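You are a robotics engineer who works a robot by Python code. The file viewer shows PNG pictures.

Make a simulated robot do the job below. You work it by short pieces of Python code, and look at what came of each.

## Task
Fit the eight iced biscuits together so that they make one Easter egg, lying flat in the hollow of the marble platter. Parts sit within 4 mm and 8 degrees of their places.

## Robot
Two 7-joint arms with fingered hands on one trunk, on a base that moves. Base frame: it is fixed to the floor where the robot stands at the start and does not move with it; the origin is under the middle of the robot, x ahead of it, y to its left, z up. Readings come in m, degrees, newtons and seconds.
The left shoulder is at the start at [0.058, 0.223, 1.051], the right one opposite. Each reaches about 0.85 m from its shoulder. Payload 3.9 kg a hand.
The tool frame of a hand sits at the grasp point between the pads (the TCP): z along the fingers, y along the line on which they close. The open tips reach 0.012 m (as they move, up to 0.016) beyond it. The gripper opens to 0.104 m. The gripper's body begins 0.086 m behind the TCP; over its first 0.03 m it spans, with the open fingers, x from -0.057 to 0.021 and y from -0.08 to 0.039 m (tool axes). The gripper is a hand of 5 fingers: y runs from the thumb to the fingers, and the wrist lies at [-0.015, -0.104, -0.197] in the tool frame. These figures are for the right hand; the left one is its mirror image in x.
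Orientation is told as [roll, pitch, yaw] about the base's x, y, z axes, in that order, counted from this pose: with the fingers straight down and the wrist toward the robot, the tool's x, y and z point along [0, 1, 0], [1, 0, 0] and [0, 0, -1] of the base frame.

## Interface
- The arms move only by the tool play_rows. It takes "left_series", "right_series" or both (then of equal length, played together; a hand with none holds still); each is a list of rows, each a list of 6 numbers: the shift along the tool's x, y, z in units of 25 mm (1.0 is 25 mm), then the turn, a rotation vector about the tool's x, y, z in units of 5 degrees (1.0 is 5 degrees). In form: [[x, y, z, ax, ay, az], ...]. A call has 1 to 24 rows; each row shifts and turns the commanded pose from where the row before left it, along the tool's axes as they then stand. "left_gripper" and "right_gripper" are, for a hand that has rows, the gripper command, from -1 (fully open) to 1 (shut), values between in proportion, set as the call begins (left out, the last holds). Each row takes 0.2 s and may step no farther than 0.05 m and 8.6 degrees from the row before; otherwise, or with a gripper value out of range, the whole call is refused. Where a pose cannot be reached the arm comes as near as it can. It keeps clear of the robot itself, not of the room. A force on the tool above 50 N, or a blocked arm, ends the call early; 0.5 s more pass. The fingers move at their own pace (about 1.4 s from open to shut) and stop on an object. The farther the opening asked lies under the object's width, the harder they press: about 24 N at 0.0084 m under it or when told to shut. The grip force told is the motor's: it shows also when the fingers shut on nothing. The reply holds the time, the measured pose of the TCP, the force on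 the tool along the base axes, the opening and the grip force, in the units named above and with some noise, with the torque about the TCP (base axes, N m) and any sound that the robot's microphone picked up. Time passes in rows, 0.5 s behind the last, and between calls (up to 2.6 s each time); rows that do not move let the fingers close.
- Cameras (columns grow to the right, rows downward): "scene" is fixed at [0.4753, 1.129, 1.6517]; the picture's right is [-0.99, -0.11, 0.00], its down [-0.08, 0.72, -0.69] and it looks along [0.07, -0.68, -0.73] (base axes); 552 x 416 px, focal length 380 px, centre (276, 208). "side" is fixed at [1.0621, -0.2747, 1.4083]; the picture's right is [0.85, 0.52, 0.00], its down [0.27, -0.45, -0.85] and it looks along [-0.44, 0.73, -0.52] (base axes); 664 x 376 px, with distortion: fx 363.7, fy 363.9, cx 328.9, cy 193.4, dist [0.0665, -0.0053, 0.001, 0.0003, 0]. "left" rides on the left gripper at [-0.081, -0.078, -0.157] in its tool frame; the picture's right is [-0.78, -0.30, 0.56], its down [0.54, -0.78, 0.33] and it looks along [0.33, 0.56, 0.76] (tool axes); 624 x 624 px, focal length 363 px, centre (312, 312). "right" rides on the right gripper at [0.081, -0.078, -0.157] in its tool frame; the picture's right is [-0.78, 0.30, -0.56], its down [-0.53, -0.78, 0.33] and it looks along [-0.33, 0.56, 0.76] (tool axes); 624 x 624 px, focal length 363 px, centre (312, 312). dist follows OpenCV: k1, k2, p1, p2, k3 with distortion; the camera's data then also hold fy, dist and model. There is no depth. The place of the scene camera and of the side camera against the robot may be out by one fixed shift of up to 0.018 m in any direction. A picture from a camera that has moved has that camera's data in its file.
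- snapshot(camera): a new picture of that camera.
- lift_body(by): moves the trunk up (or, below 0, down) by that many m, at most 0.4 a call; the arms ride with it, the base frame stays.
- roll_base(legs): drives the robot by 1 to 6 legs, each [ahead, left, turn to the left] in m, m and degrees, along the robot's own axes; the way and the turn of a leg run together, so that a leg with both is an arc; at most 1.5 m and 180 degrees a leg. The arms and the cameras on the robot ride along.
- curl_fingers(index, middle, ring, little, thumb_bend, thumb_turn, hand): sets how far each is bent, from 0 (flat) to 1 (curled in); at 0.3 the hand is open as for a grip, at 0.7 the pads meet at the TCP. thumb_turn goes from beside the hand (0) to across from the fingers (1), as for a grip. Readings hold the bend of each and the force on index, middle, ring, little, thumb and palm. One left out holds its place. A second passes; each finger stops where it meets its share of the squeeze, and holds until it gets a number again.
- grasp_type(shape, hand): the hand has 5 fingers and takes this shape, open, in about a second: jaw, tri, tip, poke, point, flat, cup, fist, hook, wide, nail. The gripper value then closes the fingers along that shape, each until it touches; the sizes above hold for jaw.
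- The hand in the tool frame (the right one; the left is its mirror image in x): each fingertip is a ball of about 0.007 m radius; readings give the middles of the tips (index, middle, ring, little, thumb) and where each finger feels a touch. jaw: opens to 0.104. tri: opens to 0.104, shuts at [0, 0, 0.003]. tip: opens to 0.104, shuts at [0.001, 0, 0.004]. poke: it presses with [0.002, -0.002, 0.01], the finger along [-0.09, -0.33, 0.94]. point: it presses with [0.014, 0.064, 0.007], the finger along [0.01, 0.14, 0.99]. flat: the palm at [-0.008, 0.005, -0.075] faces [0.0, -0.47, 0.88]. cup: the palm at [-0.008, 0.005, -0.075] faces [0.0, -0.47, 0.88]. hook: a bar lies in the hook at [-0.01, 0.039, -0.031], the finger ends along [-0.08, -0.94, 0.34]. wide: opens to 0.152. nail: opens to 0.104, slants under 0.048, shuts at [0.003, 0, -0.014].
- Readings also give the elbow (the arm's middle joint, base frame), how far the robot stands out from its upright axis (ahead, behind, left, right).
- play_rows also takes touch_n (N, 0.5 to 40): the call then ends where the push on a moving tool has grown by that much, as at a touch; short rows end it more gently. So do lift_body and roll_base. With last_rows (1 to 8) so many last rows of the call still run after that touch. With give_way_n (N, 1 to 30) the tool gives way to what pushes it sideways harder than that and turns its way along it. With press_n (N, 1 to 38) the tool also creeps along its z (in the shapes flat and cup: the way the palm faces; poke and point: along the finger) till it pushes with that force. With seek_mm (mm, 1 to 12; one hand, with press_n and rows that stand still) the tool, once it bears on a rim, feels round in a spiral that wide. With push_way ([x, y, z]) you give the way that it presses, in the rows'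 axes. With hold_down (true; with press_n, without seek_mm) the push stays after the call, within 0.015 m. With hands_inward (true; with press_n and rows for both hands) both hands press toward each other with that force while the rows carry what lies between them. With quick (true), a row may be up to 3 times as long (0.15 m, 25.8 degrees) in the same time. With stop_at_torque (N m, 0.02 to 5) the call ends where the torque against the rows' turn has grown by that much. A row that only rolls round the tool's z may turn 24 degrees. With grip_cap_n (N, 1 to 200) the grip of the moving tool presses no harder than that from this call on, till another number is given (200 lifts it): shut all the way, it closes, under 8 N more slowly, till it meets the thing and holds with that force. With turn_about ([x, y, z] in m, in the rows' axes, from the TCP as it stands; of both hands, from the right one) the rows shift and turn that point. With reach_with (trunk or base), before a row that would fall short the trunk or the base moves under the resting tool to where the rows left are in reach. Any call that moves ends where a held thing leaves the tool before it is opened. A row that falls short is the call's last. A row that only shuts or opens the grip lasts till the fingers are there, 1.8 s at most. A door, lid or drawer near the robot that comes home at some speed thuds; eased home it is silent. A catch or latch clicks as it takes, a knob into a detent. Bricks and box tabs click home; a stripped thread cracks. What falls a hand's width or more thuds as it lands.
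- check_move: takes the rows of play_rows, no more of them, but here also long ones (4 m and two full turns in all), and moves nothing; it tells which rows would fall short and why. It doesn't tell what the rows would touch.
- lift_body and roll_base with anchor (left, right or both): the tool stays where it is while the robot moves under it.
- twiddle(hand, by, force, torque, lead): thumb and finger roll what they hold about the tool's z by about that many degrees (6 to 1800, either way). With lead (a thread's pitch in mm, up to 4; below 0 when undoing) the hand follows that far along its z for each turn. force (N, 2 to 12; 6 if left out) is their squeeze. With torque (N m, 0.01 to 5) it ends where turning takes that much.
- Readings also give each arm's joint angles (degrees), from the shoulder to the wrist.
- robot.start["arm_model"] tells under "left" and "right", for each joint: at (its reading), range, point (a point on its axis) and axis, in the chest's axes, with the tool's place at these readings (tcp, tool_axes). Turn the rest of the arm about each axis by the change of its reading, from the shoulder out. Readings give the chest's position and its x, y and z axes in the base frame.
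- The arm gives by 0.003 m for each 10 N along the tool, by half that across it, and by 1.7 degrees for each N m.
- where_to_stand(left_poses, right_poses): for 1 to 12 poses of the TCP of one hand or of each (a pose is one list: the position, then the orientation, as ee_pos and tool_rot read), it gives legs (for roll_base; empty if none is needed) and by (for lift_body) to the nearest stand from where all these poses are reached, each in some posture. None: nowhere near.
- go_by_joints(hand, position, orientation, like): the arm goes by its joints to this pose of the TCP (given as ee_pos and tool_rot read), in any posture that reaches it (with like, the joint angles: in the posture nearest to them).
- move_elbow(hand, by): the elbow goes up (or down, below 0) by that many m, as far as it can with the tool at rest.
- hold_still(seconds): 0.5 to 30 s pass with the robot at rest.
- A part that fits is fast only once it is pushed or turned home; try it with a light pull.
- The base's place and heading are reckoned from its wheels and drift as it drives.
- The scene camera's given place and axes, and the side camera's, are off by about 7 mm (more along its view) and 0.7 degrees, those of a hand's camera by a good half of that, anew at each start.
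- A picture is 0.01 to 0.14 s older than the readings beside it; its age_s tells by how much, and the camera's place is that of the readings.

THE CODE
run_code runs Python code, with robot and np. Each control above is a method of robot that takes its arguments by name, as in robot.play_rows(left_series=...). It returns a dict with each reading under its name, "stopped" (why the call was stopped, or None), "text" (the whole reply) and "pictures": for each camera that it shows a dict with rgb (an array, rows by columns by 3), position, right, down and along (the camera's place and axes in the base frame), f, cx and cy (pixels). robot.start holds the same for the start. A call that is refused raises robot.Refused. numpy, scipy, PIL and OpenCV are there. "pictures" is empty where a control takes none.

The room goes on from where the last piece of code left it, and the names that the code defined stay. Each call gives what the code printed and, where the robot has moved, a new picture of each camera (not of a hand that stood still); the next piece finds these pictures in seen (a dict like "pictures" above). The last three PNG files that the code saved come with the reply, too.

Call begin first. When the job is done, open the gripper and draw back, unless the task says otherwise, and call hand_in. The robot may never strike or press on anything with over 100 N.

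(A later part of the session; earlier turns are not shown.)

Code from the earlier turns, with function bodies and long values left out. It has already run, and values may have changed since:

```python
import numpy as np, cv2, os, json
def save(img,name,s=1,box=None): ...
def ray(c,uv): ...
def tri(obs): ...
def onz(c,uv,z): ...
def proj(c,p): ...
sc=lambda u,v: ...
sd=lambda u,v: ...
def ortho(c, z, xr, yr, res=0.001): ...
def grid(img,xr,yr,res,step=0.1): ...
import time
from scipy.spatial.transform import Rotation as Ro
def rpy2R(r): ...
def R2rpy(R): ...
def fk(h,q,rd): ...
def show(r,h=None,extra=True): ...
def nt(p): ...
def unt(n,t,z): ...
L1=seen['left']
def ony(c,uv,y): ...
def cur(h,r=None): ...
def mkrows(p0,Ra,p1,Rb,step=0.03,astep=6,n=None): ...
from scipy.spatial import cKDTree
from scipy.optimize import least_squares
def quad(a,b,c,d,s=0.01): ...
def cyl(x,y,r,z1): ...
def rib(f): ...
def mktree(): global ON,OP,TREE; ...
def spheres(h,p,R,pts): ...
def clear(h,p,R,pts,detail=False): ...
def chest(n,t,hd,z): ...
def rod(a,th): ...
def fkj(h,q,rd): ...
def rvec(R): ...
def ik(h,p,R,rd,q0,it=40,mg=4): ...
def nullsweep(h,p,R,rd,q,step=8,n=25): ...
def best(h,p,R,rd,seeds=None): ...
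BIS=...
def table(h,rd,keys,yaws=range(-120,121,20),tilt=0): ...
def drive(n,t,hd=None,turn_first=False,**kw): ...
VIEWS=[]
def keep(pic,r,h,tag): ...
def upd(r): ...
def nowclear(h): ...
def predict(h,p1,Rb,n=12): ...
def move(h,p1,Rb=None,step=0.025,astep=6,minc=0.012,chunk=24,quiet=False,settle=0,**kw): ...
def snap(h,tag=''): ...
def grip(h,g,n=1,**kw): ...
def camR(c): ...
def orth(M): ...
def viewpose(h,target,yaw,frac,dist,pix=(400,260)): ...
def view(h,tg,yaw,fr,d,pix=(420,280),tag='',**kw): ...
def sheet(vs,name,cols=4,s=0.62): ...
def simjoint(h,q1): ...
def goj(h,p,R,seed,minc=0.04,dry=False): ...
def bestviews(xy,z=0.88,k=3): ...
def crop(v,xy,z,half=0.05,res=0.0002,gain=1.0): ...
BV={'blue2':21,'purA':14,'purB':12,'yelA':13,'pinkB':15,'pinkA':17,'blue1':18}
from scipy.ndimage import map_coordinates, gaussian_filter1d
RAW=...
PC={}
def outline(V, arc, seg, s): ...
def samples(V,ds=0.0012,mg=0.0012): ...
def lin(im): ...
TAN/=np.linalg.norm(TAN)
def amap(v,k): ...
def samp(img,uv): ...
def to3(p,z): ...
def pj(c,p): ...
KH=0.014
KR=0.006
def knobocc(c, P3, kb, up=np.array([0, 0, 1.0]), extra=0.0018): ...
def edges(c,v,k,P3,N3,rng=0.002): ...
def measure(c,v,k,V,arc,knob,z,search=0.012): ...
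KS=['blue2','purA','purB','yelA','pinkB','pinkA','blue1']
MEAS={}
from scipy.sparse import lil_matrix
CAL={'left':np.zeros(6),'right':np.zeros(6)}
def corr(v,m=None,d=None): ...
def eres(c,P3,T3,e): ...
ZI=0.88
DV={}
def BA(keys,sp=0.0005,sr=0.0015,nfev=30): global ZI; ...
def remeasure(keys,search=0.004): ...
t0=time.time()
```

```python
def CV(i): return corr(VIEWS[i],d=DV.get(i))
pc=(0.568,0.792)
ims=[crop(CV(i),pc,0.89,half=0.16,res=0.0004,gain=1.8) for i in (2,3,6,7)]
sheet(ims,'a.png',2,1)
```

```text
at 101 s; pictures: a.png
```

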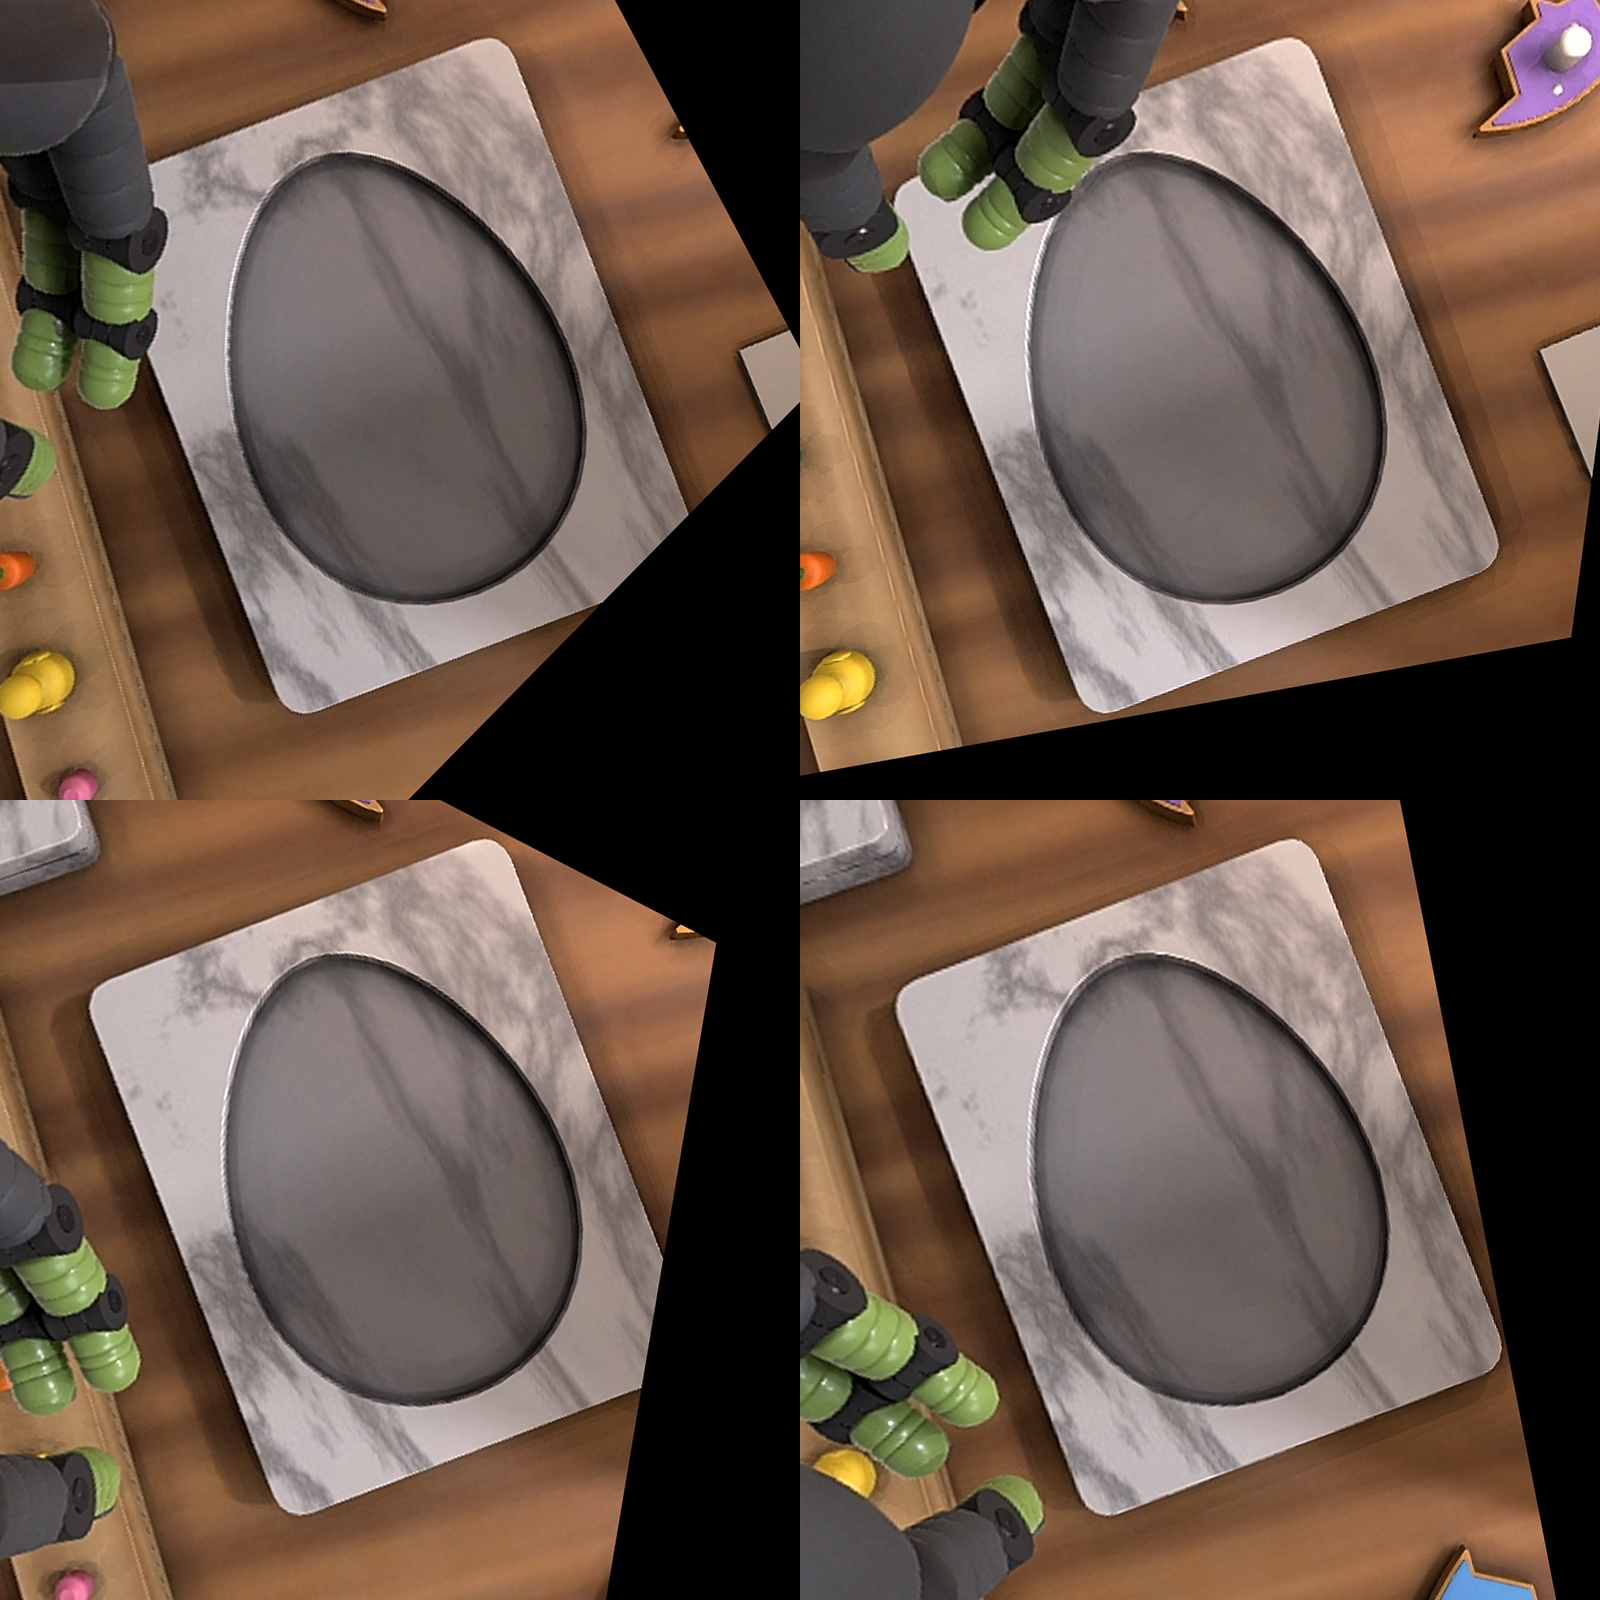

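```python
HANDM=np.zeros((624,624),np.uint8)
cv2.fillPoly(HANDM,[np.array([(0,300),(100,268),(160,225),(215,224),(300,265),(345,335),(350,415),(310,450),(270,465),(185,450),(150,510),(85,585),(65,624),(0,624)])],1)
def visible(c,p):
    uv=proj(c,p);d=(np.atleast_2d(p)-c['position'])@c['along']
    ok=(d>0)&(uv.min(1)>3)&(uv.max(1)<620);u=np.clip(uv,0,623).astype(int)
    return ok&(HANDM[u[:,1],u[:,0]]==0)
def patchz(xy,half,zs,vi):
    cor=np.array([[xy[0]+a*half,xy[1]+b*half,np.mean(zs)] for a in(-1,0,1) for b in (-1,0,1)])
    use=[i for i in vi if visible(CV(i),cor).all()];sc_=[]
    for z in zs:
        F=[]
        for i in use:
            g=np.log(crop(CV(i),xy,z,half,0.0005).astype(float).mean(2)+5);g=cv2.GaussianBlur(g,(0,0),1.2)-cv2.GaussianBlur(g,(0,0),6);g=g[3:-3,3:-3].ravel();g-=g.mean();F.append(g/np.linalg.norm(g))
        sc_.append((np.mean(F,0)**2).sum())
    return zs[np.argmax(sc_)],round(max(sc_),3),use
vi=[i for i in DV if i not in(8,10)]
for xy,hf in [((0.672,0.765),0.016),((0.654,0.866),0.014),((0.472,0.828),0.014),((0.60,0.715),0.01),((0.495,0.725),0.008),((0.575,0.768),0.025),((0.54,0.83),0.016),((0.62,0.795),0.018)]:
    print(xy,patchz(xy,hf,np.arange(0.874,0.90,0.0005),vi))
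# knob heights
def knobtop(k,zs=np.arange(0.878,0.892,0.0005)):
    use=[i for i,kk in MEAS if kk==k and i not in (8,10) and visible(CV(i),to3(PC[k]['knob'],0.885))[0]];res=[]
    for z in zs:
        F=[crop(CV(i),PC[k]['knob'],z,0.012,0.0002).astype(float).min(2) for i in use];F=[(f-f.mean())/f.std() for f in F]
        m=np.mean(F,0);res.append((np.hypot(*np.gradient(m))**2).mean())
    z=zs[np.argmax(res)];return z,np.mean([crop(CV(i),PC[k]['knob'],z,0.012,0.0001,1.5) for i in use],0).astype(np.uint8)
ims=[]
for k in KS: z,im=knobtop(k);print(k,z);ims.append(im)
sheet(ims,'a.png',4,1.5)
```

```text
(0.672, 0.765) (np.float64(0.882999999999999), np.float64(0.973), [0, 1, 2, 3, 5, 7, 9, 11, 12, 13, 14, 15, 19])
(0.654, 0.866) (np.float64(0.883499999999999), np.float64(0.981), [0, 7, 11, 13, 14, 19, 22])
(0.472, 0.828) (np.float64(0.883499999999999), np.float64(0.932), [0, 1, 2, 3, 4, 5, 7, 9, 20, 22, 23])
(0.6, 0.715) (np.float64(0.882999999999999), np.float64(0.93), [0, 1, 2, 3, 4, 5, 7, 9, 11, 19, 20, 23])
(0.495, 0.725) (np.float64(0.882999999999999), np.float64(0.957), [1, 2, 3, 4, 5, 7, 9, 20, 23])
(0.575, 0.768) (np.float64(0.8769999999999997), np.float64(0.932), [0, 1, 2, 3, 4, 5, 7, 9, 11, 19, 20])
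(0.54, 0.83) (np.float64(0.8774999999999996), np.float64(0.875), [0, 1, 2, 3, 4, 5, 7, 9, 11, 12, 20, 22, 23])
(0.62, 0.795) (np.float64(0.8769999999999997), np.float64(0.949), [0, 1, 2, 3, 4, 5, 7, 9, 11, 12, 13, 14, 19])
blue2 0.8829999999999995
purA 0.8829999999999995
purB 0.8829999999999995
yelA 0.8829999999999995
pinkB 0.8829999999999995
pinkA 0.8829999999999995
blue1 0.8829999999999995
at 101 s; pictures: a.png
```

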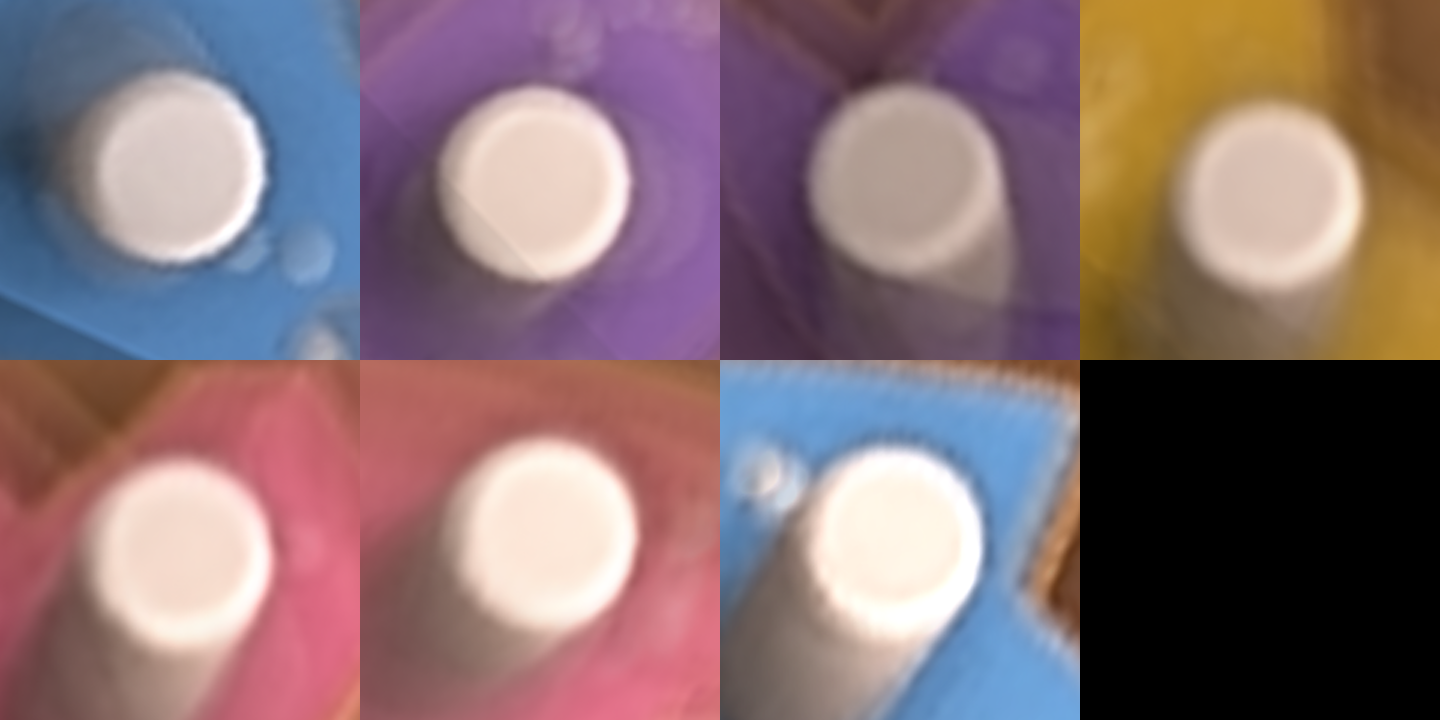

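```python
for k,d in {'blue2':(.87,.67),'purA':(-.27,.33),'purB':(0,-.33),'yelA':(-1.07,-.67),'pinkB':(-.8,.07),'pinkA':(.53,-.2),'blue1':(-.07,.47)}.items(): PC[k]['knob']=PC[k]['knob']+np.array(d)/1000
KR=0.0064;KH=0.0135
ZP=0.8832;ZF=0.877
def rot2(a): return np.array([[np.cos(a),-np.sin(a)],[np.sin(a),np.cos(a)]])
def platedges(c,pl,rng=0.004):
    cx,cy,a,hl,hw=pl;R=rot2(a);out=[]
    L=lin(c['rgb'].astype(float));g=(L[...,2]-0.27*L[...,0])
    for side,(n,hh,ll) in enumerate([((1,0),hl,hw),((-1,0),hl,hw),((0,1),hw,hl),((0,-1),hw,hl)]):
        n=np.array(n,float);t=np.array([-n[1],n[0]]);s=np.arange(-ll+0.02,ll-0.02,0.003)
        p=(n*hh+s[:,None]*t)@R.T+[cx,cy];nw=R@n
        if (c['position'][:2]-p[0])@nw>-0.003: continue
        o=np.arange(-rng-0.002,rng+0.002,0.0001);P3=to3(p[:,None]+o[None,:,None]*nw,ZP-0.0003)
        ok=visible(c,P3[:,0])&visible(c,P3[:,-1]);uv=pj(c,P3);A=samp(g,uv);G=-gaussian_filter1d(A,4,axis=1,order=1)
        for i in np.where(ok)[0]:
            j=G[i,20:-20].argmax()+20;hi=A[i,j-18:j-10].mean();lo=A[i,j+10:j+18].mean()
            if hi<0.015 or lo>0.3*hi: continue
            y=A[i]-(hi+lo)/2;cr=np.where((y[j-8:j+8]>0)&(y[j-7:j+9]<=0))[0]
            if len(cr)==0: continue
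            jj=j-8+cr[0];f=y[jj]/(y[jj]-y[jj+1]);out.append([side,*(P3[i,jj,:2]*(1-f)+P3[i,jj+1,:2]*f)])
    return np.array(out).reshape(-1,3)
def platres(pl,E):
    q=(E[:,1:]-pl[:2])@rot2(pl[2]);s=E[:,0]
    return np.select([s==0,s==1,s==2,s==3],[q[:,0]-pl[3],-q[:,0]-pl[3],q[:,1]-pl[4],-q[:,1]-pl[4]])
PLT=np.array([0.577,0.793,np.radians(20.8),0.118,0.0945])
for it in range(2):
    Es={i:platedges(CV(i),PLT,0.006 if it==0 else 0.002) for i in vi}
    E=np.vstack(list(Es.values()));PLT=least_squares(lambda p:platres(p,E)/0.0004,PLT,loss='soft_l1',x_scale=0.001).x
    print(PLT,np.degrees(PLT[2]),np.std(platres(PLT,E)))
for i,e in Es.items():
    if len(e)>20: print(i,[round(float(np.median(platres(PLT,e[e[:,0]==s]))*1000),2) if (e[:,0]==s).sum()>5 else None for s in range(4)])
def w2p(p): return (np.array(p)[...,:2]-PLT[:2])@rot2(PLT[2])
def p2w(q): return np.array(q)@rot2(PLT[2]).T+PLT[:2]
ths=np.radians(np.arange(0,360,0.5));rs=np.arange(0.058,0.102,0.0001)
Q=np.stack([np.cos(ths)[:,None]*rs,np.sin(ths)[:,None]*rs],-1)
ims=[]
for i in (2,6):
    uv=(pj(CV(i),to3(p2w(Q),ZP))-0.5).astype(np.float32);ims.append(np.clip(cv2.remap(VIEWS[i]['rgb'],uv[...,0],uv[...,1],cv2.INTER_CUBIC)*2.0,0,255).astype(np.uint8).transpose(1,0,2))
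save(np.vstack(ims),'a.png',1.7)
```

```text
[0.5784 0.7934 0.3629 0.1168 0.0919] 20.79138583564129 0.000248538112043238
[0.5784 0.7934 0.3631 0.1169 0.0919] 20.80607857854256 0.00024937321151344787
0 [-0.0, None, 0.18, 0.08]
1 [-0.0, -0.02, 0.3, -0.38]
2 [-0.11, 0.24, 0.11, 0.01]
3 [-0.04, 0.14, -0.1, 0.15]
4 [0.04, -0.08, -0.1, 0.08]
5 [0.02, None, None, -0.24]
7 [-0.11, 0.0, -0.17, 0.14]
9 [-0.1, -0.22, -0.13, -0.07]
11 [-0.05, None, -0.22, 0.32]
12 [0.13, None, 0.64, -0.16]
13 [0.02, None, -0.24, None]
14 [0.01, None, 0.25, None]
15 [0.15, None, None, None]
19 [-0.02, None, -0.5, 0.26]
20 [None, None, -0.15, 0.07]
22 [0.22, None, -0.14, None]
23 [None, None, 0.65, -0.23]
at 101 s; pictures: a.png
```

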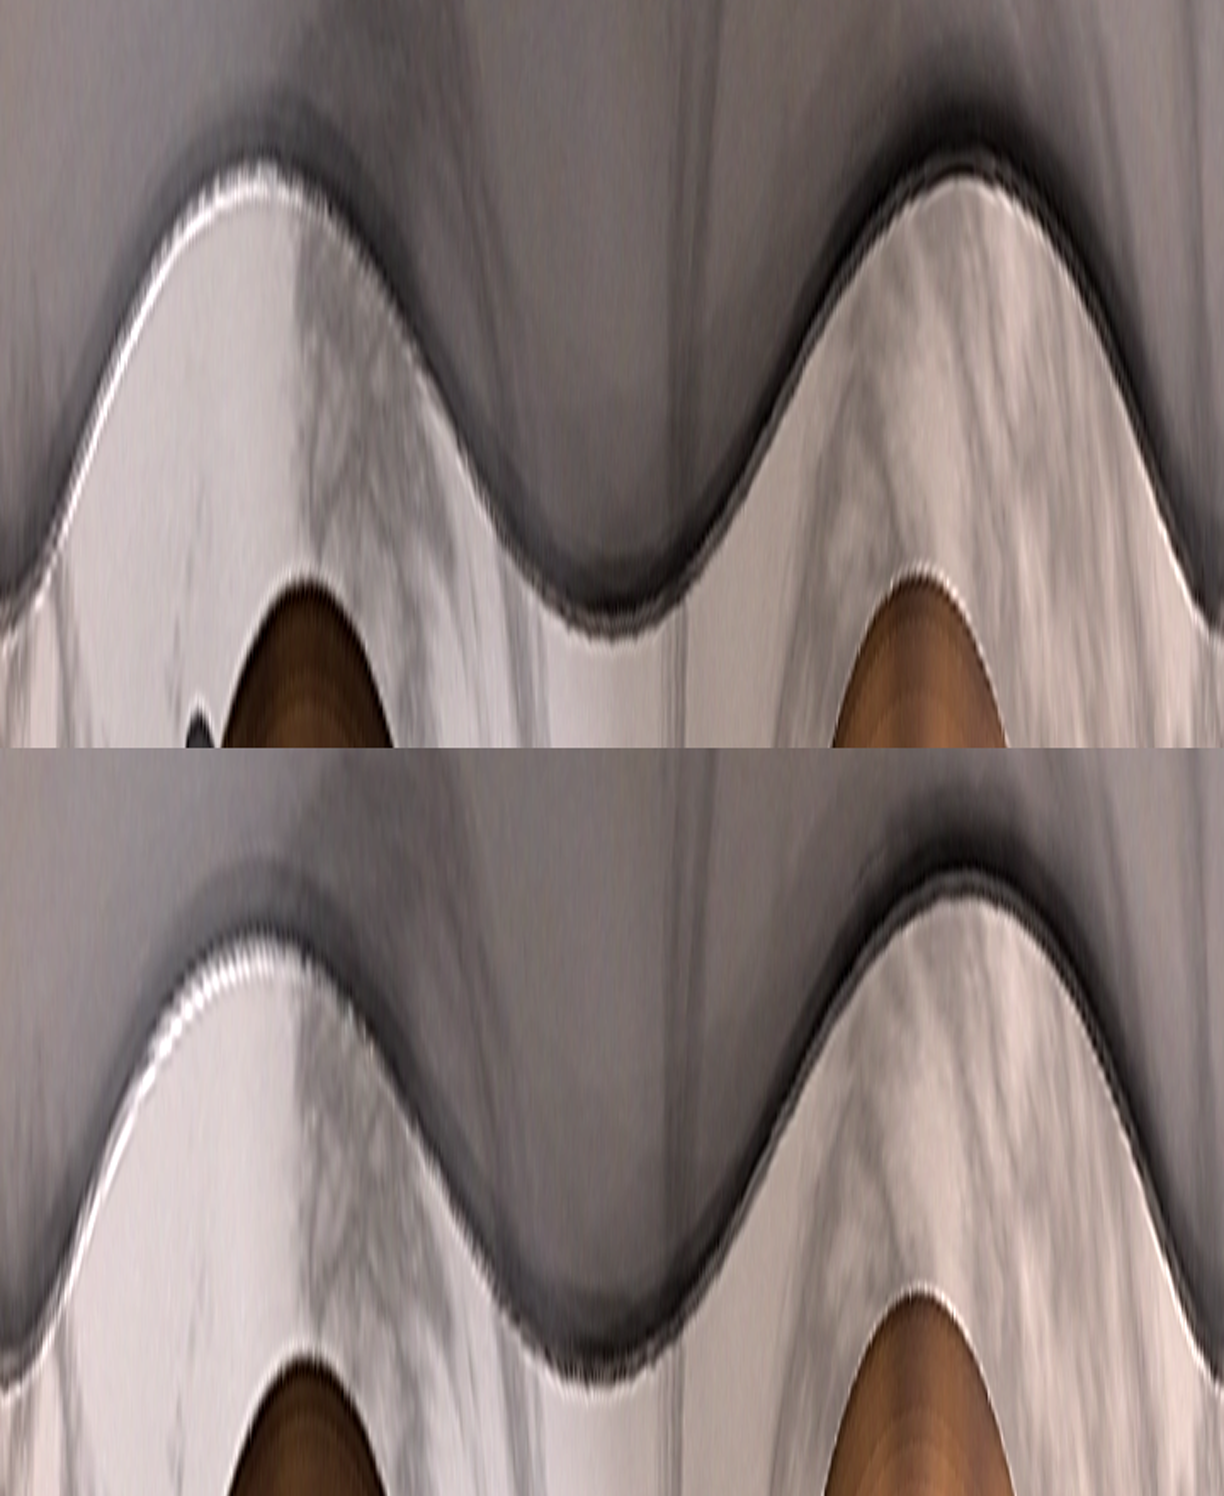

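```python
rr=[]
for i in (2,3,6,7,9,1):
    c=CV(i);P3=to3(p2w(Q),ZP);A=samp(lin(VIEWS[i]['rgb'].astype(float)).mean(2),pj(c,P3));G=gaussian_filter1d(A,4,axis=1,order=1)
    for a in range(345,720):
        if not visible(c,P3[a,::40]).all(): continue
        lim=np.searchsorted(rs,min(0.099,0.087/max(abs(np.sin(ths[a])),1e-3)));j=G[a,20:lim].argmax()+20
        hi=A[a,j+8:j+14].mean();lo=A[a,j-14:j-6].mean();y=A[a]-(hi+lo)/2;cr=np.where((y[j-8:j+8]<0)&(y[j-7:j+9]>=0))[0]
        if len(cr): rr.append((ths[a],rs[j-8+cr[0]]+0.00005))
rr=np.array(rr);Bm=np.cos(rr[:,:1]*np.arange(8))
co=least_squares(lambda c:(Bm@c-rr[:,1])/0.0002,np.linalg.lstsq(Bm,rr[:,1],rcond=None)[0],loss='cauchy').x
print(co,np.median(abs(Bm@co-rr[:,1])))
tt=np.linspace(0,2*np.pi,1441)[:-1];r_=np.cos(tt[:,None]*np.arange(8))@co
RIM=np.c_[r_*np.cos(tt),r_*np.sin(tt)];tn=np.roll(RIM,-1,0)-np.roll(RIM,1,0);tn/=np.linalg.norm(tn,axis=1)[:,None];RIMN=np.c_[tn[:,1],-tn[:,0]]
print(RIM.min(0),RIM.max(0))
# yellowB from the two start views, rescaled to the right height
o=L1['position'];sB=(o[2]-0.8745)/(o[2]-0.88)
PC['yelB']['V']=o[:2]+(PC['yelB']['V']-o[:2])*sB;PC['yelB']['knob']=o[:2]+(PC['yelB']['knob']-o[:2])*sB
def poly(k,n=24):
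    V=PC[k]['V'];s=np.linspace(0,1,n);a,_=outline(V,PC[k]['arc'],np.zeros(n,int),s);return np.vstack([a,V[2:]])-PC[k]['knob']
IN=RIM-RIMN*0.005
def lay(k,i0):
    # arc start at rim index i0, running clockwise
    p=poly(k);L=np.linalg.norm(p[23]-p[0]);d=np.linalg.norm(IN[(i0-np.arange(400))%1440]-IN[i0],axis=1);j=(i0-np.argmax(d>=L))%1440
    u=IN[j]-IN[i0];w=p[23]-p[0];a=np.arctan2(u[1],u[0])-np.arctan2(w[1],w[0]);t=IN[i0]-rot2(a)@p[0]
    q=p@rot2(a).T+t;err=np.sqrt(np.mean(cKDTree(IN).query(q[:24])[0]**2))
    return a,t,j,q,err
LAY={k:[lay(k,i) for i in range(0,1440,4)] for k in PC}
def ras(q,res=0.001):
    m=np.zeros((210,170),np.uint8);cv2.fillPoly(m,[np.round(np.c_[85-q[:,1]/res,105-q[:,0]/res]*16).astype(np.int32)],1,shift=4);return m
RS={k:[cv2.dilate(ras(l[3]),np.ones((3,3),np.uint8)) for l in LAY[k]] for k in PC}
import itertools
resu=[]
al=np.r_[0,np.cumsum(np.linalg.norm(np.diff(IN,axis=0),axis=1))];tot=al[-1]
others=[k for k in PC if k!='pinkA']
starts=[i for i in range(360) if LAY['pinkA'][i][4]<0.0005];print(starts)
def nxt(j,g): return int(round(np.searchsorted(al,(al[j]-g)%tot)/4))%360
arcsum=sum(np.linalg.norm(np.diff(poly(k)[:24],axis=0),axis=1).sum() for k in PC);gap=(tot-arcsum)/8;print('gap',gap)
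def dfs(order,idx,m,cost,rem):
    if cost>260: return
    if not rem: resu.append((cost,order,idx));return
    i=nxt(LAY[order[-1]][idx[-1]][2],gap)
    for k in rem: dfs(order+[k],idx+[i],m+RS[k][i],cost+int((m*RS[k][i]).sum())+LAY[k][i][4]*2e4,[x for x in rem if x!=k])
for i in starts: dfs(['pinkA'],[i],RS['pinkA'][i].copy(),0,others)
resu.sort(key=lambda x:x[0]);print(len(resu))
for r in resu[:6]: print(r)
print({tuple(r[1]) for r in resu})
```

```text
[ 0.0809 -0.0039  0.0125  0.0026  0.0015  0.0009  0.0003  0.0002] 0.00021322938938522773
[-0.0954 -0.0705] [0.095  0.0705]
[150, 151, 152, 153, 154, 155, 156, 355, 356, 357, 358]
gap 0.0035471625111699254
0
set()
at 101 s; pictures: none, as the robot has not moved
```

```python
for k in PC:
    e=np.array([l[4] for l in LAY[k]]);loc=[i for i in range(360) if e[i]<=e[i-1] and e[i]<=e[(i+1)%360]];loc.sort(key=lambda i:e[i]);print(k,[(i,round(e[i]*1000,2)) for i in loc[:5]],np.linalg.norm(PC[k]['V'][0]-PC[k]['V'][1]))
RS={k:[ras(l[3]).astype(np.int16) for l in LAY[k]] for k in PC}
resu=[]
def dfs(order,idx,m,cost,rem):
    if cost>700: return
    if not rem: resu.append((cost,order,idx));return
    i=nxt(LAY[order[-1]][idx[-1]][2],gap)
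    for k in rem: dfs(order+[k],idx+[i],m+RS[k][i],cost+int((m*RS[k][i]).sum())+LAY[k][i][4]*5e4,[x for x in rem if x!=k])
for i in [i for i in range(0,360,2) if LAY['pinkA'][i][4]<0.001]: dfs(['pinkA'],[i],RS['pinkA'][i].copy(),0,others)
resu.sort(key=lambda x:x[0]);print(len(resu))
uniq=[];seen_=set()
for r in resu:
    if tuple(r[1]) not in seen_: seen_.add(tuple(r[1]));uniq.append(r)
for r in uniq[:6]: print(r)
COL={'blu':(70,140,220),'pur':(150,90,190),'yel':(230,190,40),'pin':(230,100,130)}
def draw(polys,res=0.0004):
    im=np.full((int(0.21/res),int(0.16/res),3),255,np.uint8);f=lambda q:np.round(np.c_[0.08-q[:,1],0.105-q[:,0]]/res*16).astype(np.int32)
    cv2.polylines(im,[f(RIM)],True,(0,0,0),1,cv2.LINE_AA,4)
    for k,q in polys.items(): cv2.fillPoly(im,[f(q)],COL[k[:3]],cv2.LINE_AA,4)
    for k,q in polys.items(): cv2.polylines(im,[f(q)],True,(0,0,0),1,cv2.LINE_AA,4);cv2.putText(im,k,tuple(int(x) for x in f(q[23:].mean(0)[None])[0]//16-[20,0]),0,0.5,(0,0,0),1)
    return im
sheet([draw({k:LAY[k][i][3] for k,i in zip(r[1],r[2])}) for r in uniq[:4]],'a.png',4,1)
```

```text
blue2 [(77, np.float64(0.09)), (314, np.float64(0.1)), (82, np.float64(0.1)), (316, np.float64(0.1)), (79, np.float64(0.1))] 0.0393433057654953
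purA [(170, np.float64(0.2)), (244, np.float64(0.38)), (241, np.float64(0.4)), (238, np.float64(0.48)), (178, np.float64(0.51))] 0.07408496157386667
purB [(242, np.float64(0.25)), (172, np.float64(0.27)), (244, np.float64(0.29)), (239, np.float64(0.32)), (237, np.float64(0.35))] 0.0736264443133016
yelA [(260, np.float64(0.11)), (262, np.float64(0.12)), (258, np.float64(0.12)), (256, np.float64(0.13)), (264, np.float64(0.13))] 0.04139726418396594
pinkB [(53, np.float64(0.24)), (251, np.float64(0.52)), (253, np.float64(0.54)), (255, np.float64(0.59)), (161, np.float64(1.04))] 0.07070502709727014
pinkA [(356, np.float64(0.22)), (154, np.float64(0.43)), (261, np.float64(0.86)), (258, np.float64(0.86)), (263, np.float64(0.87))] 0.06936969085574685
blue1 [(107, np.float64(0.12)), (336, np.float64(0.12)), (72, np.float64(0.13)), (306, np.float64(0.14)), (75, np.float64(0.15))] 0.04198851253110235
yelB [(110, np.float64(0.08)), (279, np.float64(0.09)), (312, np.float64(0.09)), (80, np.float64(0.09)), (77, np.float64(0.09))] 0.03574629559717771
18
(np.float64(162.788480103126), ['pinkA', 'blue2', 'yelA', 'purB', 'purA', 'yelB', 'blue1', 'pinkB'], [358, 304, 268, 232, 177, 121, 90, 51])
(np.float64(560.2178697714678), ['pinkA', 'blue2', 'yelA', 'pinkB', 'purA', 'yelB', 'blue1', 'purB'], [356, 302, 266, 231, 178, 122, 91, 52])
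(np.float64(564.8346724019491), ['pinkA', 'blue2', 'blue1', 'purB', 'purA', 'yelB', 'yelA', 'pinkB'], [0, 306, 269, 233, 178, 122, 91, 53])
(np.float64(601.954397933313), ['pinkA', 'blue2', 'yelA', 'purB', 'pinkB', 'yelB', 'blue1', 'purA'], [356, 302, 266, 231, 176, 123, 92, 53])
(np.float64(677.6417437384663), ['pinkA', 'blue2', 'purA', 'yelB', 'purB', 'yelA', 'blue1', 'pinkB'], [356, 302, 266, 207, 181, 126, 90, 51])
(np.float64(696.7675970043603), ['pinkA', 'blue2', 'yelA', 'purA', 'purB', 'yelB', 'blue1', 'pinkB'], [356, 302, 266, 231, 176, 120, 88, 49])
at 101 s; pictures: a.png
```

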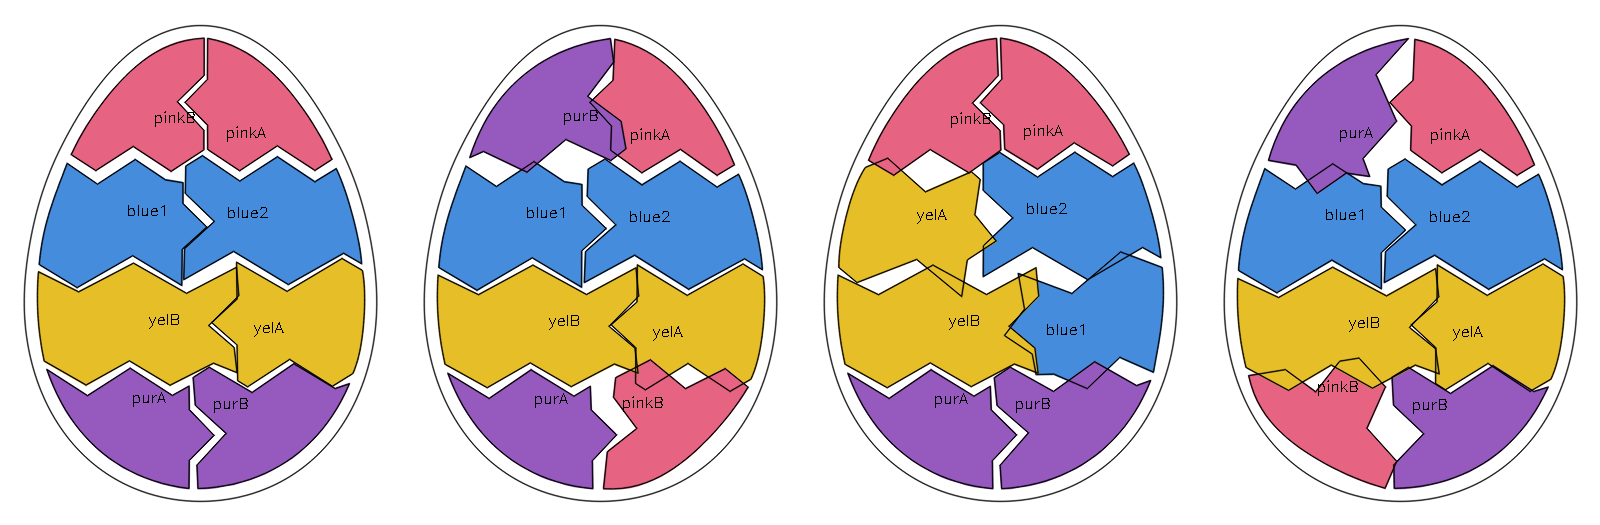

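```python
TG={k:np.r_[LAY[k][i][1],LAY[k][i][0]] for k,i in zip(uniq[0][1],uniq[0][2])}  # platter-frame knob x,y and angle
RT=cKDTree(RIM)
def refine(wB=0.15):
    ks=list(PC);S_={}
    for k in ks:
        seg,s=samples(PC[k]['V'],0.001,0.002);p,n=outline(PC[k]['V'],PC[k]['arc'],seg,s);S_[k]=(p-PC[k]['knob'],n,seg)
    x=np.r_[np.concatenate([TG[k] for k in ks]),0.003,0.004]
    def tf(x):
        return [(S_[k][0]@rot2(x[3*i+2]).T+x[3*i:3*i+2],S_[k][1]@rot2(x[3*i+2]).T) for i,k in enumerate(ks)]
    for it in range(6):
        T=tf(x);pairs=[]
        for i,k in enumerate(ks):
            for j,l in enumerate(ks):
                if i==j: continue
                d,ii=cKDTree(T[j][0]+T[j][1]*0.0015).query(T[i][0]+T[i][1]*0.0015)
                ok=(d<0.003)&((T[i][1]*T[j][1][ii]).sum(1)<-0.96)&(S_[k][2]>0)
                if ok.any(): pairs.append((i,j,np.where(ok)[0],ii[ok],wB if 'yelB' in(k,l) else 1))
        def f(x):
            T=tf(x);out=[]
            for i,j,a,b,w in pairs: out.append(w*(((T[j][0][b]-T[i][0][a])*T[i][1][a]).sum(1)-x[-2]))
            for i,k in enumerate(ks):
                p=T[i][0][S_[k][2]==0];ii=RT.query(p)[1];out.append((wB if k=='yelB' else 1)*(((RIM[ii]-p)*RIMN[ii]).sum(1)-x[-1]))
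            return np.concatenate(out)/0.0003
        so=least_squares(f,x,loss='soft_l1',x_scale=np.r_[[0.001,0.001,0.02]*len(ks),0.001,0.001]);x=so.x
    print('gap icing-icing',x[-2],'icing-rimtop',x[-1],'rms',np.std(so.fun)*0.3)
    for i,k in enumerate(ks): TG[k]=x[3*i:3*i+3].copy()
refine()
def wrap(a): return (a+180)%360-180
for k in PC: print(k,'from',PC[k]['knob'],'to',p2w(TG[k][:2]),'platter',TG[k][:2],'turn',round(wrap(np.degrees(TG[k][2]+PLT[2])),1))
save(draw({k:poly(k)@rot2(TG[k][2]).T+TG[k][:2] for k in PC},0.0002),'a.png')
# width of the bare biscuit border outside the icing, from the steepest views
for k,i in [('purA',14),('purA',15),('blue2',21),('pinkA',17),('yelA',13)]:
    c=CV(i);seg,s=samples(PC[k]['V'],0.001,0.003);p,n=outline(PC[k]['V'],PC[k]['arc'],seg,s);o=np.arange(-0.002,0.005,0.00025)
    d=c['position'][:2]-p;cs=(d*n).sum(1)/(c['position'][2]-ZI);sel=abs(cs)<0.12
    A=samp(VIEWS[i]['rgb'][...,0].astype(float),pj(c,to3(p[sel][:,None]+n[sel][:,None]*o[None,:,None],ZI)))
    print(k,sel.sum(),np.round(A.mean(0)).astype(int))
print(o*1000)
```

```text
gap icing-icing 0.004503199103358099 icing-rimtop 0.0025899766729110506 rms 0.08888134770181808
blue2 from [0.3818 0.667 ] to [0.6072 0.7712] platter [ 0.0191 -0.031 ] turn -116.1
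purA from [0.7152 0.6377] to [0.5062 0.796 ] platter [-0.0666  0.028 ] turn -54.8
purB from [0.7725 0.8211] to [0.5225 0.7461] platter [-0.0691 -0.0243] turn 103.9
yelA from [0.8059 0.7141] to [0.5708 0.7421] platter [-0.0253 -0.0453] turn 78.4
pinkB from [0.8705 0.5841] to [0.6293 0.8374] platter [0.0632 0.023 ] turn -69.5
pinkA from [0.7813 0.5099] to [0.645  0.7953] platter [ 0.0629 -0.0219] turn -13.8
blue1 from [0.8805 0.4196] to [0.5806 0.8369] platter [0.0175 0.0399] turn 99.5
yelB from [0.7952 0.0687] to [0.5466 0.8109] platter [-0.0235  0.0277] turn -56.5
purA 76 [106 106 106 106 106 107 108 110 110 110 111 112 114 117 115 103  83  64  54  51  52  53  54  55  56  58  60  62]
purA 143 [ 97  97  97  97  98  99 100 102 104 106 107 109 112 114 111  97  73  55  48  48  49  50  52  53  54  55  57  59]
blue2 59 [ 56  56  57  57  59  63  67  71  76  83  89  95 100 102  99  85  65  46  35  31  30  30  31  32  33  34  36  37]
pinkA 23 [145 145 144 144 142 141 140 139 136 133 129 128 129 128 116  92  67  51  45  45  45  46  46  46  47  47  47  48]
yelA 42 [133 133 133 134 134 134 130 123 115 109 108 110 109 103  87  68  52  43  41  42  43  44  44  45  45  46  49  51]
[-2.   -1.75 -1.5  -1.25 -1.   -0.75 -0.5  -0.25  0.    0.25  0.5   0.75  1.    1.25  1.5   1.75  2.    2.25  2.5   2.75  3.    3.25  3.5   3.75
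  4.    4.25  4.5   4.75]
at 101 s; pictures: a.png
```

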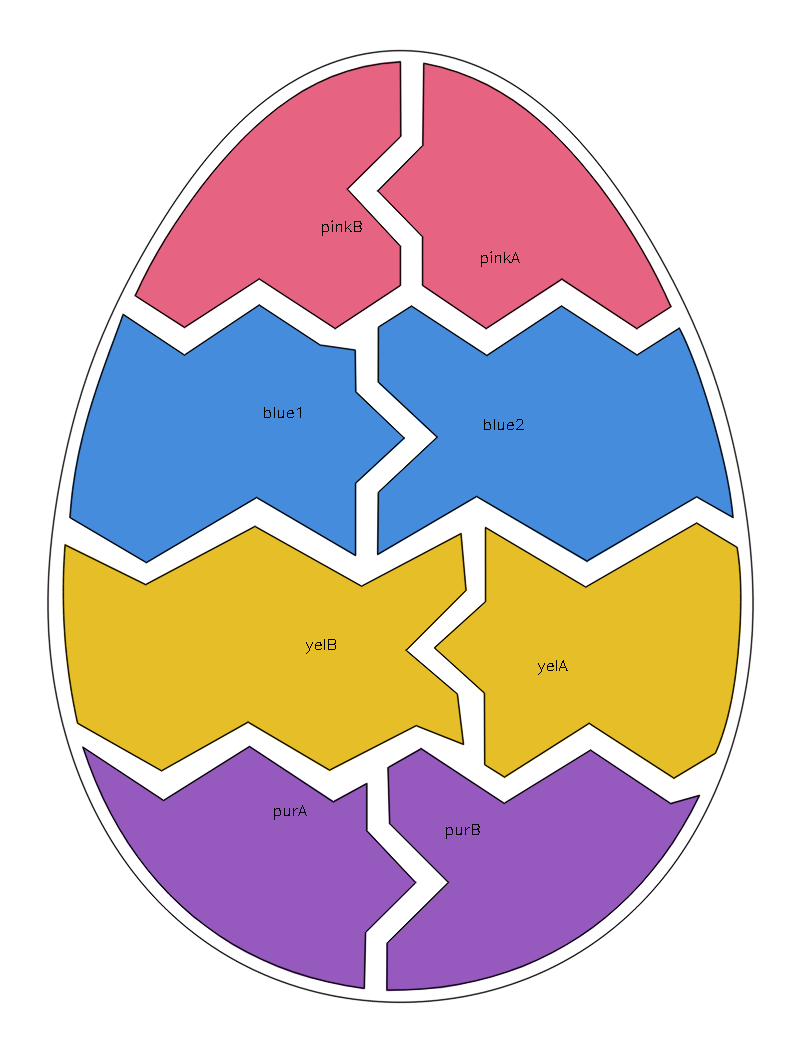

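```python
MOD={}
def mkmod(k):
    seg,s=samples(PC[k]['V'],0.001,0.0012);p,n=outline(PC[k]['V'],PC[k]['arc'],seg,s);MOD[k]=(to3(p-PC[k]['knob'],0),to3(n,0))
for k in PC: mkmod(k)
def Rz(a): return Ro.from_euler('z',a).as_matrix()
POSE={k:(to3(PC[k]['knob'],ZI),np.eye(3)) for k in PC}
def ang(R): return np.degrees(np.arctan2(R[1,0],R[0,0]))
def tilt(R): return np.degrees(np.arccos(np.clip(R[2,2],-1,1)))
def fitpose(v,k,p,R,sig=(0.01,0.01,1e-6,1e-5,1e-5,0.2),search=0.006,asearch=0,c=None,occ=(),verbose=False):
    c=c or corr(v);Pm,Nm=MOD[k];a,b,m=amap(v,k);p=np.array(p,float);p0=p.copy();Rs=R.copy();sig=np.array(sig)
    if search:
        g=np.arange(-search,search+1e-6,0.0007);G=to3(np.stack(np.meshgrid(g,g),-1).reshape(-1,1,2),0);bs=(-9,)
        for da in np.radians(np.arange(-asearch,asearch+0.1,2.5)):
            R2=Rz(da)@Rs;Pw=Pm[::3]@R2.T+p0;Nw=Nm[::3]@R2.T
            scs=(samp(m,pj(c,Pw-Nw*0.0012+G))-samp(m,pj(c,Pw+Nw*0.0015+G))).mean(1)-np.linalg.norm(G[:,0],axis=1)*2-abs(da)*0.05
            if scs.max()>bs[0]: bs=(scs.max(),p0+G[scs.argmax(),0],R2)
        p,R=bs[1],bs[2]
    for it,rng in enumerate((0.0015,0.001,0.0007)):
        Pw=Pm@R.T+p;Nw=Nm@R.T;e=edges(c,v,k,Pw,Nw,rng);ok=np.isfinite(e[:,0])&~knobocc(c,Pw,p,R[:,2])
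        for kb in occ: ok&=~knobocc(c,Pw,kb)
        if ok.sum()<20: return None
        Tm=np.c_[Nm[:,1],-Nm[:,0],Nm[:,2]][ok]
        def f(x):
            R2=Ro.from_rotvec(x[3:]).as_matrix()@Rs
            r=eres(c,Pm[ok]@R2.T+p0+x[:3],Tm@R2.T,e[ok])/0.3
            return np.r_[np.sign(r)*np.sqrt(np.log1p(r*r)),x/sig]
        x=np.r_[p-p0,Ro.from_matrix(R@Rs.T).as_rotvec()]
        so=least_squares(f,x,x_scale=np.minimum(sig,[0.001]*3+[0.02]*3),diff_step=None);x=so.x
        p=p0+x[:3];R=Ro.from_rotvec(x[3:]).as_matrix()@Rs
    r=eres(c,Pm[ok]@R.T+p,Tm@R.T,e[ok]);sd_=np.sqrt(np.diag(np.linalg.inv(so.jac.T@so.jac)))
    return {'p':p,'R':R,'n':int(ok.sum()),'frac':ok.mean(),'med':float(np.median(abs(r))),'sd':sd_,'e':e[ok],'ok':ok}
def pr(k,f):
    if f is None: print(k,'no fit');return
    print('%s p(mm) %s ang %.2f tilt %s n %d (%.2f) med %.2f sd %s'%(k,np.round(f['p']*1000,2),ang(f['R']),np.round(np.degrees(f['R'][:2,2]),2),f['n'],f['frac'],f['med'],np.round(np.r_[f['sd'][:3]*1000,np.degrees(f['sd'][3:])],2)))
for i in (14,15,16): pr('purA',fitpose(VIEWS[i],'purA',*POSE['purA']));pr('purA 6d',fitpose(VIEWS[i],'purA',*POSE['purA'],sig=(0.01,0.01,0.01,0.1,0.1,0.2)))
print(PC['purA']['knob'])
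def fine(h,p,R=None,tol=0.00015,atol=0.08,n=3,**kw):
    R=cur(h)[1] if R is None else (rpy2R(R) if np.ndim(R)==1 else R)
    for i in range(n):
        p0,Ra=cur(h)
        if np.linalg.norm(p-p0)<tol and np.degrees(np.linalg.norm(rvec(Ra.T@R)))<atol: break
        r=robot.play_rows(**{h+'_series':mkrows(p0,Ra,np.array(p),R,0.008,2)+[[0]*6]*2},**kw);upd(r)
        if r['stopped']: print('STOPPED',r['stopped']);break
    return cur(h)[0]-p
move('left',[0.578,0.793,0.90],[0,0,-40],settle=2,chunk=8,minc=0.01)
print(fine('left',np.array([0.578,0.793,0.896]),[0,0,-40]))
r=robot.play_rows(left_series=[[0,0,0.02,0,0,0]]*24,touch_n=2.0);upd(r);print(r['text'])
```

```text
purA p(mm) [714.76 637.33 870.3 ] ang 0.14 tilt [ 0. -0.] n 169 (0.98) med 0.09 sd [0.02 0.03 0.   0.   0.   0.05]
purA 6d p(mm) [714.72 637.44 870.81] ang 0.10 tilt [ 0.49 -0.35] n 169 (0.98) med 0.08 sd [0.04 0.08 0.31 0.37 0.47 0.06]
purA p(mm) [715.71 638.02 870.3 ] ang -0.07 tilt [-0.  0.] n 169 (0.98) med 0.09 sd [0.02 0.03 0.   0.   0.   0.05]
purA 6d p(mm) [715.7  638.03 870.05] ang -0.06 tilt [-0.49  0.02] n 169 (0.98) med 0.09 sd [0.05 0.04 0.23 1.28 1.45 0.06]
purA p(mm) [714.36 638.13 870.3 ] ang -0.12 tilt [-0.  0.] n 169 (0.98) med 0.13 sd [0.02 0.03 0.   0.   0.   0.06]
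purA 6d p(mm) [714.36 638.25 869.86] ang -0.14 tilt [-0.25  0.55] n 169 (0.98) med 0.10 sd [0.04 0.08 0.54 1.   0.5  0.13]
[0.7152 0.6377]
left pos [0.5782, 0.7932, 0.9004] rot [0.0, 0.1, -39.8] F [0.0, -0.2, -0.2] w 0.0124 q [17.7, 83.8, -43.8, 109.6, 72.8, -30.9, 2.8] elb [0.2847, 1.0369, 1.2174] clr (0.088, 'rack', 1) chest [0.0757, 0.5307, 1.26]
[-0.0001 -0.0028  0.0005]
time_s: 110.1
left_ee_pos: [0.5779, 0.7927, 0.8898]
left_tool_rot: [0.2, -0.2, -40.1]
left_ft_force: [-0.3, 0.2, 0.5]
left_ft_torque: [0.01, -0.03, 0.0]
left_width: 0.0119
left_gripper_force: 0.0
left_shape: tri
left_bend: [0.66, 0.65, 0.95, 0.96, 0.66, 1.0]
left_finger forces: [0.0, 0.0, 0.0, 0.1, 0.6, 0.0]
left_fingertips: [[-0.0088, 0.013, 0.004], [0.009, 0.0134, 0.0039], [0.0245, -0.0071, -0.0558], [0.0361, -0.0085, -0.0623], [-0.0006, -0.0139, 0.0034]]
left_touch: [-, -, -, -, [-0.003, -0.0176, 0.0128]]
left_joint angles: [17.0, 82.4, -44.4, 108.4, 71.6, -29.8, 2.0]
left_elbow: [0.2893, 1.0359, 1.2144]
right_ee_pos: [0.4032, 0.4774, 1.392]
right_tool_rot: [-0.2, 0.0, -15.4]
right_ft_force: [-0.7, -0.4, -0.5]
right_ft_torque: [-0.01, 0.01, -0.03]
right_width: 0.1037
right_gripper_force: 0.1
right_shape: jaw
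right_bend: [0.3, 0.3, 0.3, 0.3, 0.3, 0.97]
right_finger forces: [0.0, 0.0, 0.1, 0.1, 0.0, 0.0]
right_fingertips: [[0.0057, 0.0589, 0.003], [-0.0112, 0.0586, 0.0036], [-0.028, 0.0591, -0.0004], [-0.0424, 0.0566, -0.0189], [-0.0004, -0.0586, 0.0017]]
right_joint angles: [133.2, 10.1, -69.5, 96.8, -80.8, 110.6, -90.5]
right_elbow: [0.2694, 0.2058, 1.4868]
left joints allow a turn about the tool's z of: [0.0, 0.0]
trunk travel left (down, up): [-0.375, 0.016]
robot x, y, heading: [0.102, 0.5181, -14.9]
stands out: [0.442, 0.315, 0.615, 0.322]
chest position: [0.0757, 0.5308, 1.26]
chest axes: [[0.9645, -0.2641, -0.0017], [0.2641, 0.9645, -0.0022], [0.0023, 0.0016, 1.0]]
stopped in row 21 (left hand): the force on the tool changed by as much as was asked; the commanded pose now lies on the row's line, as far along as the tool got
at 110 s; pictures: scene, left, side
```

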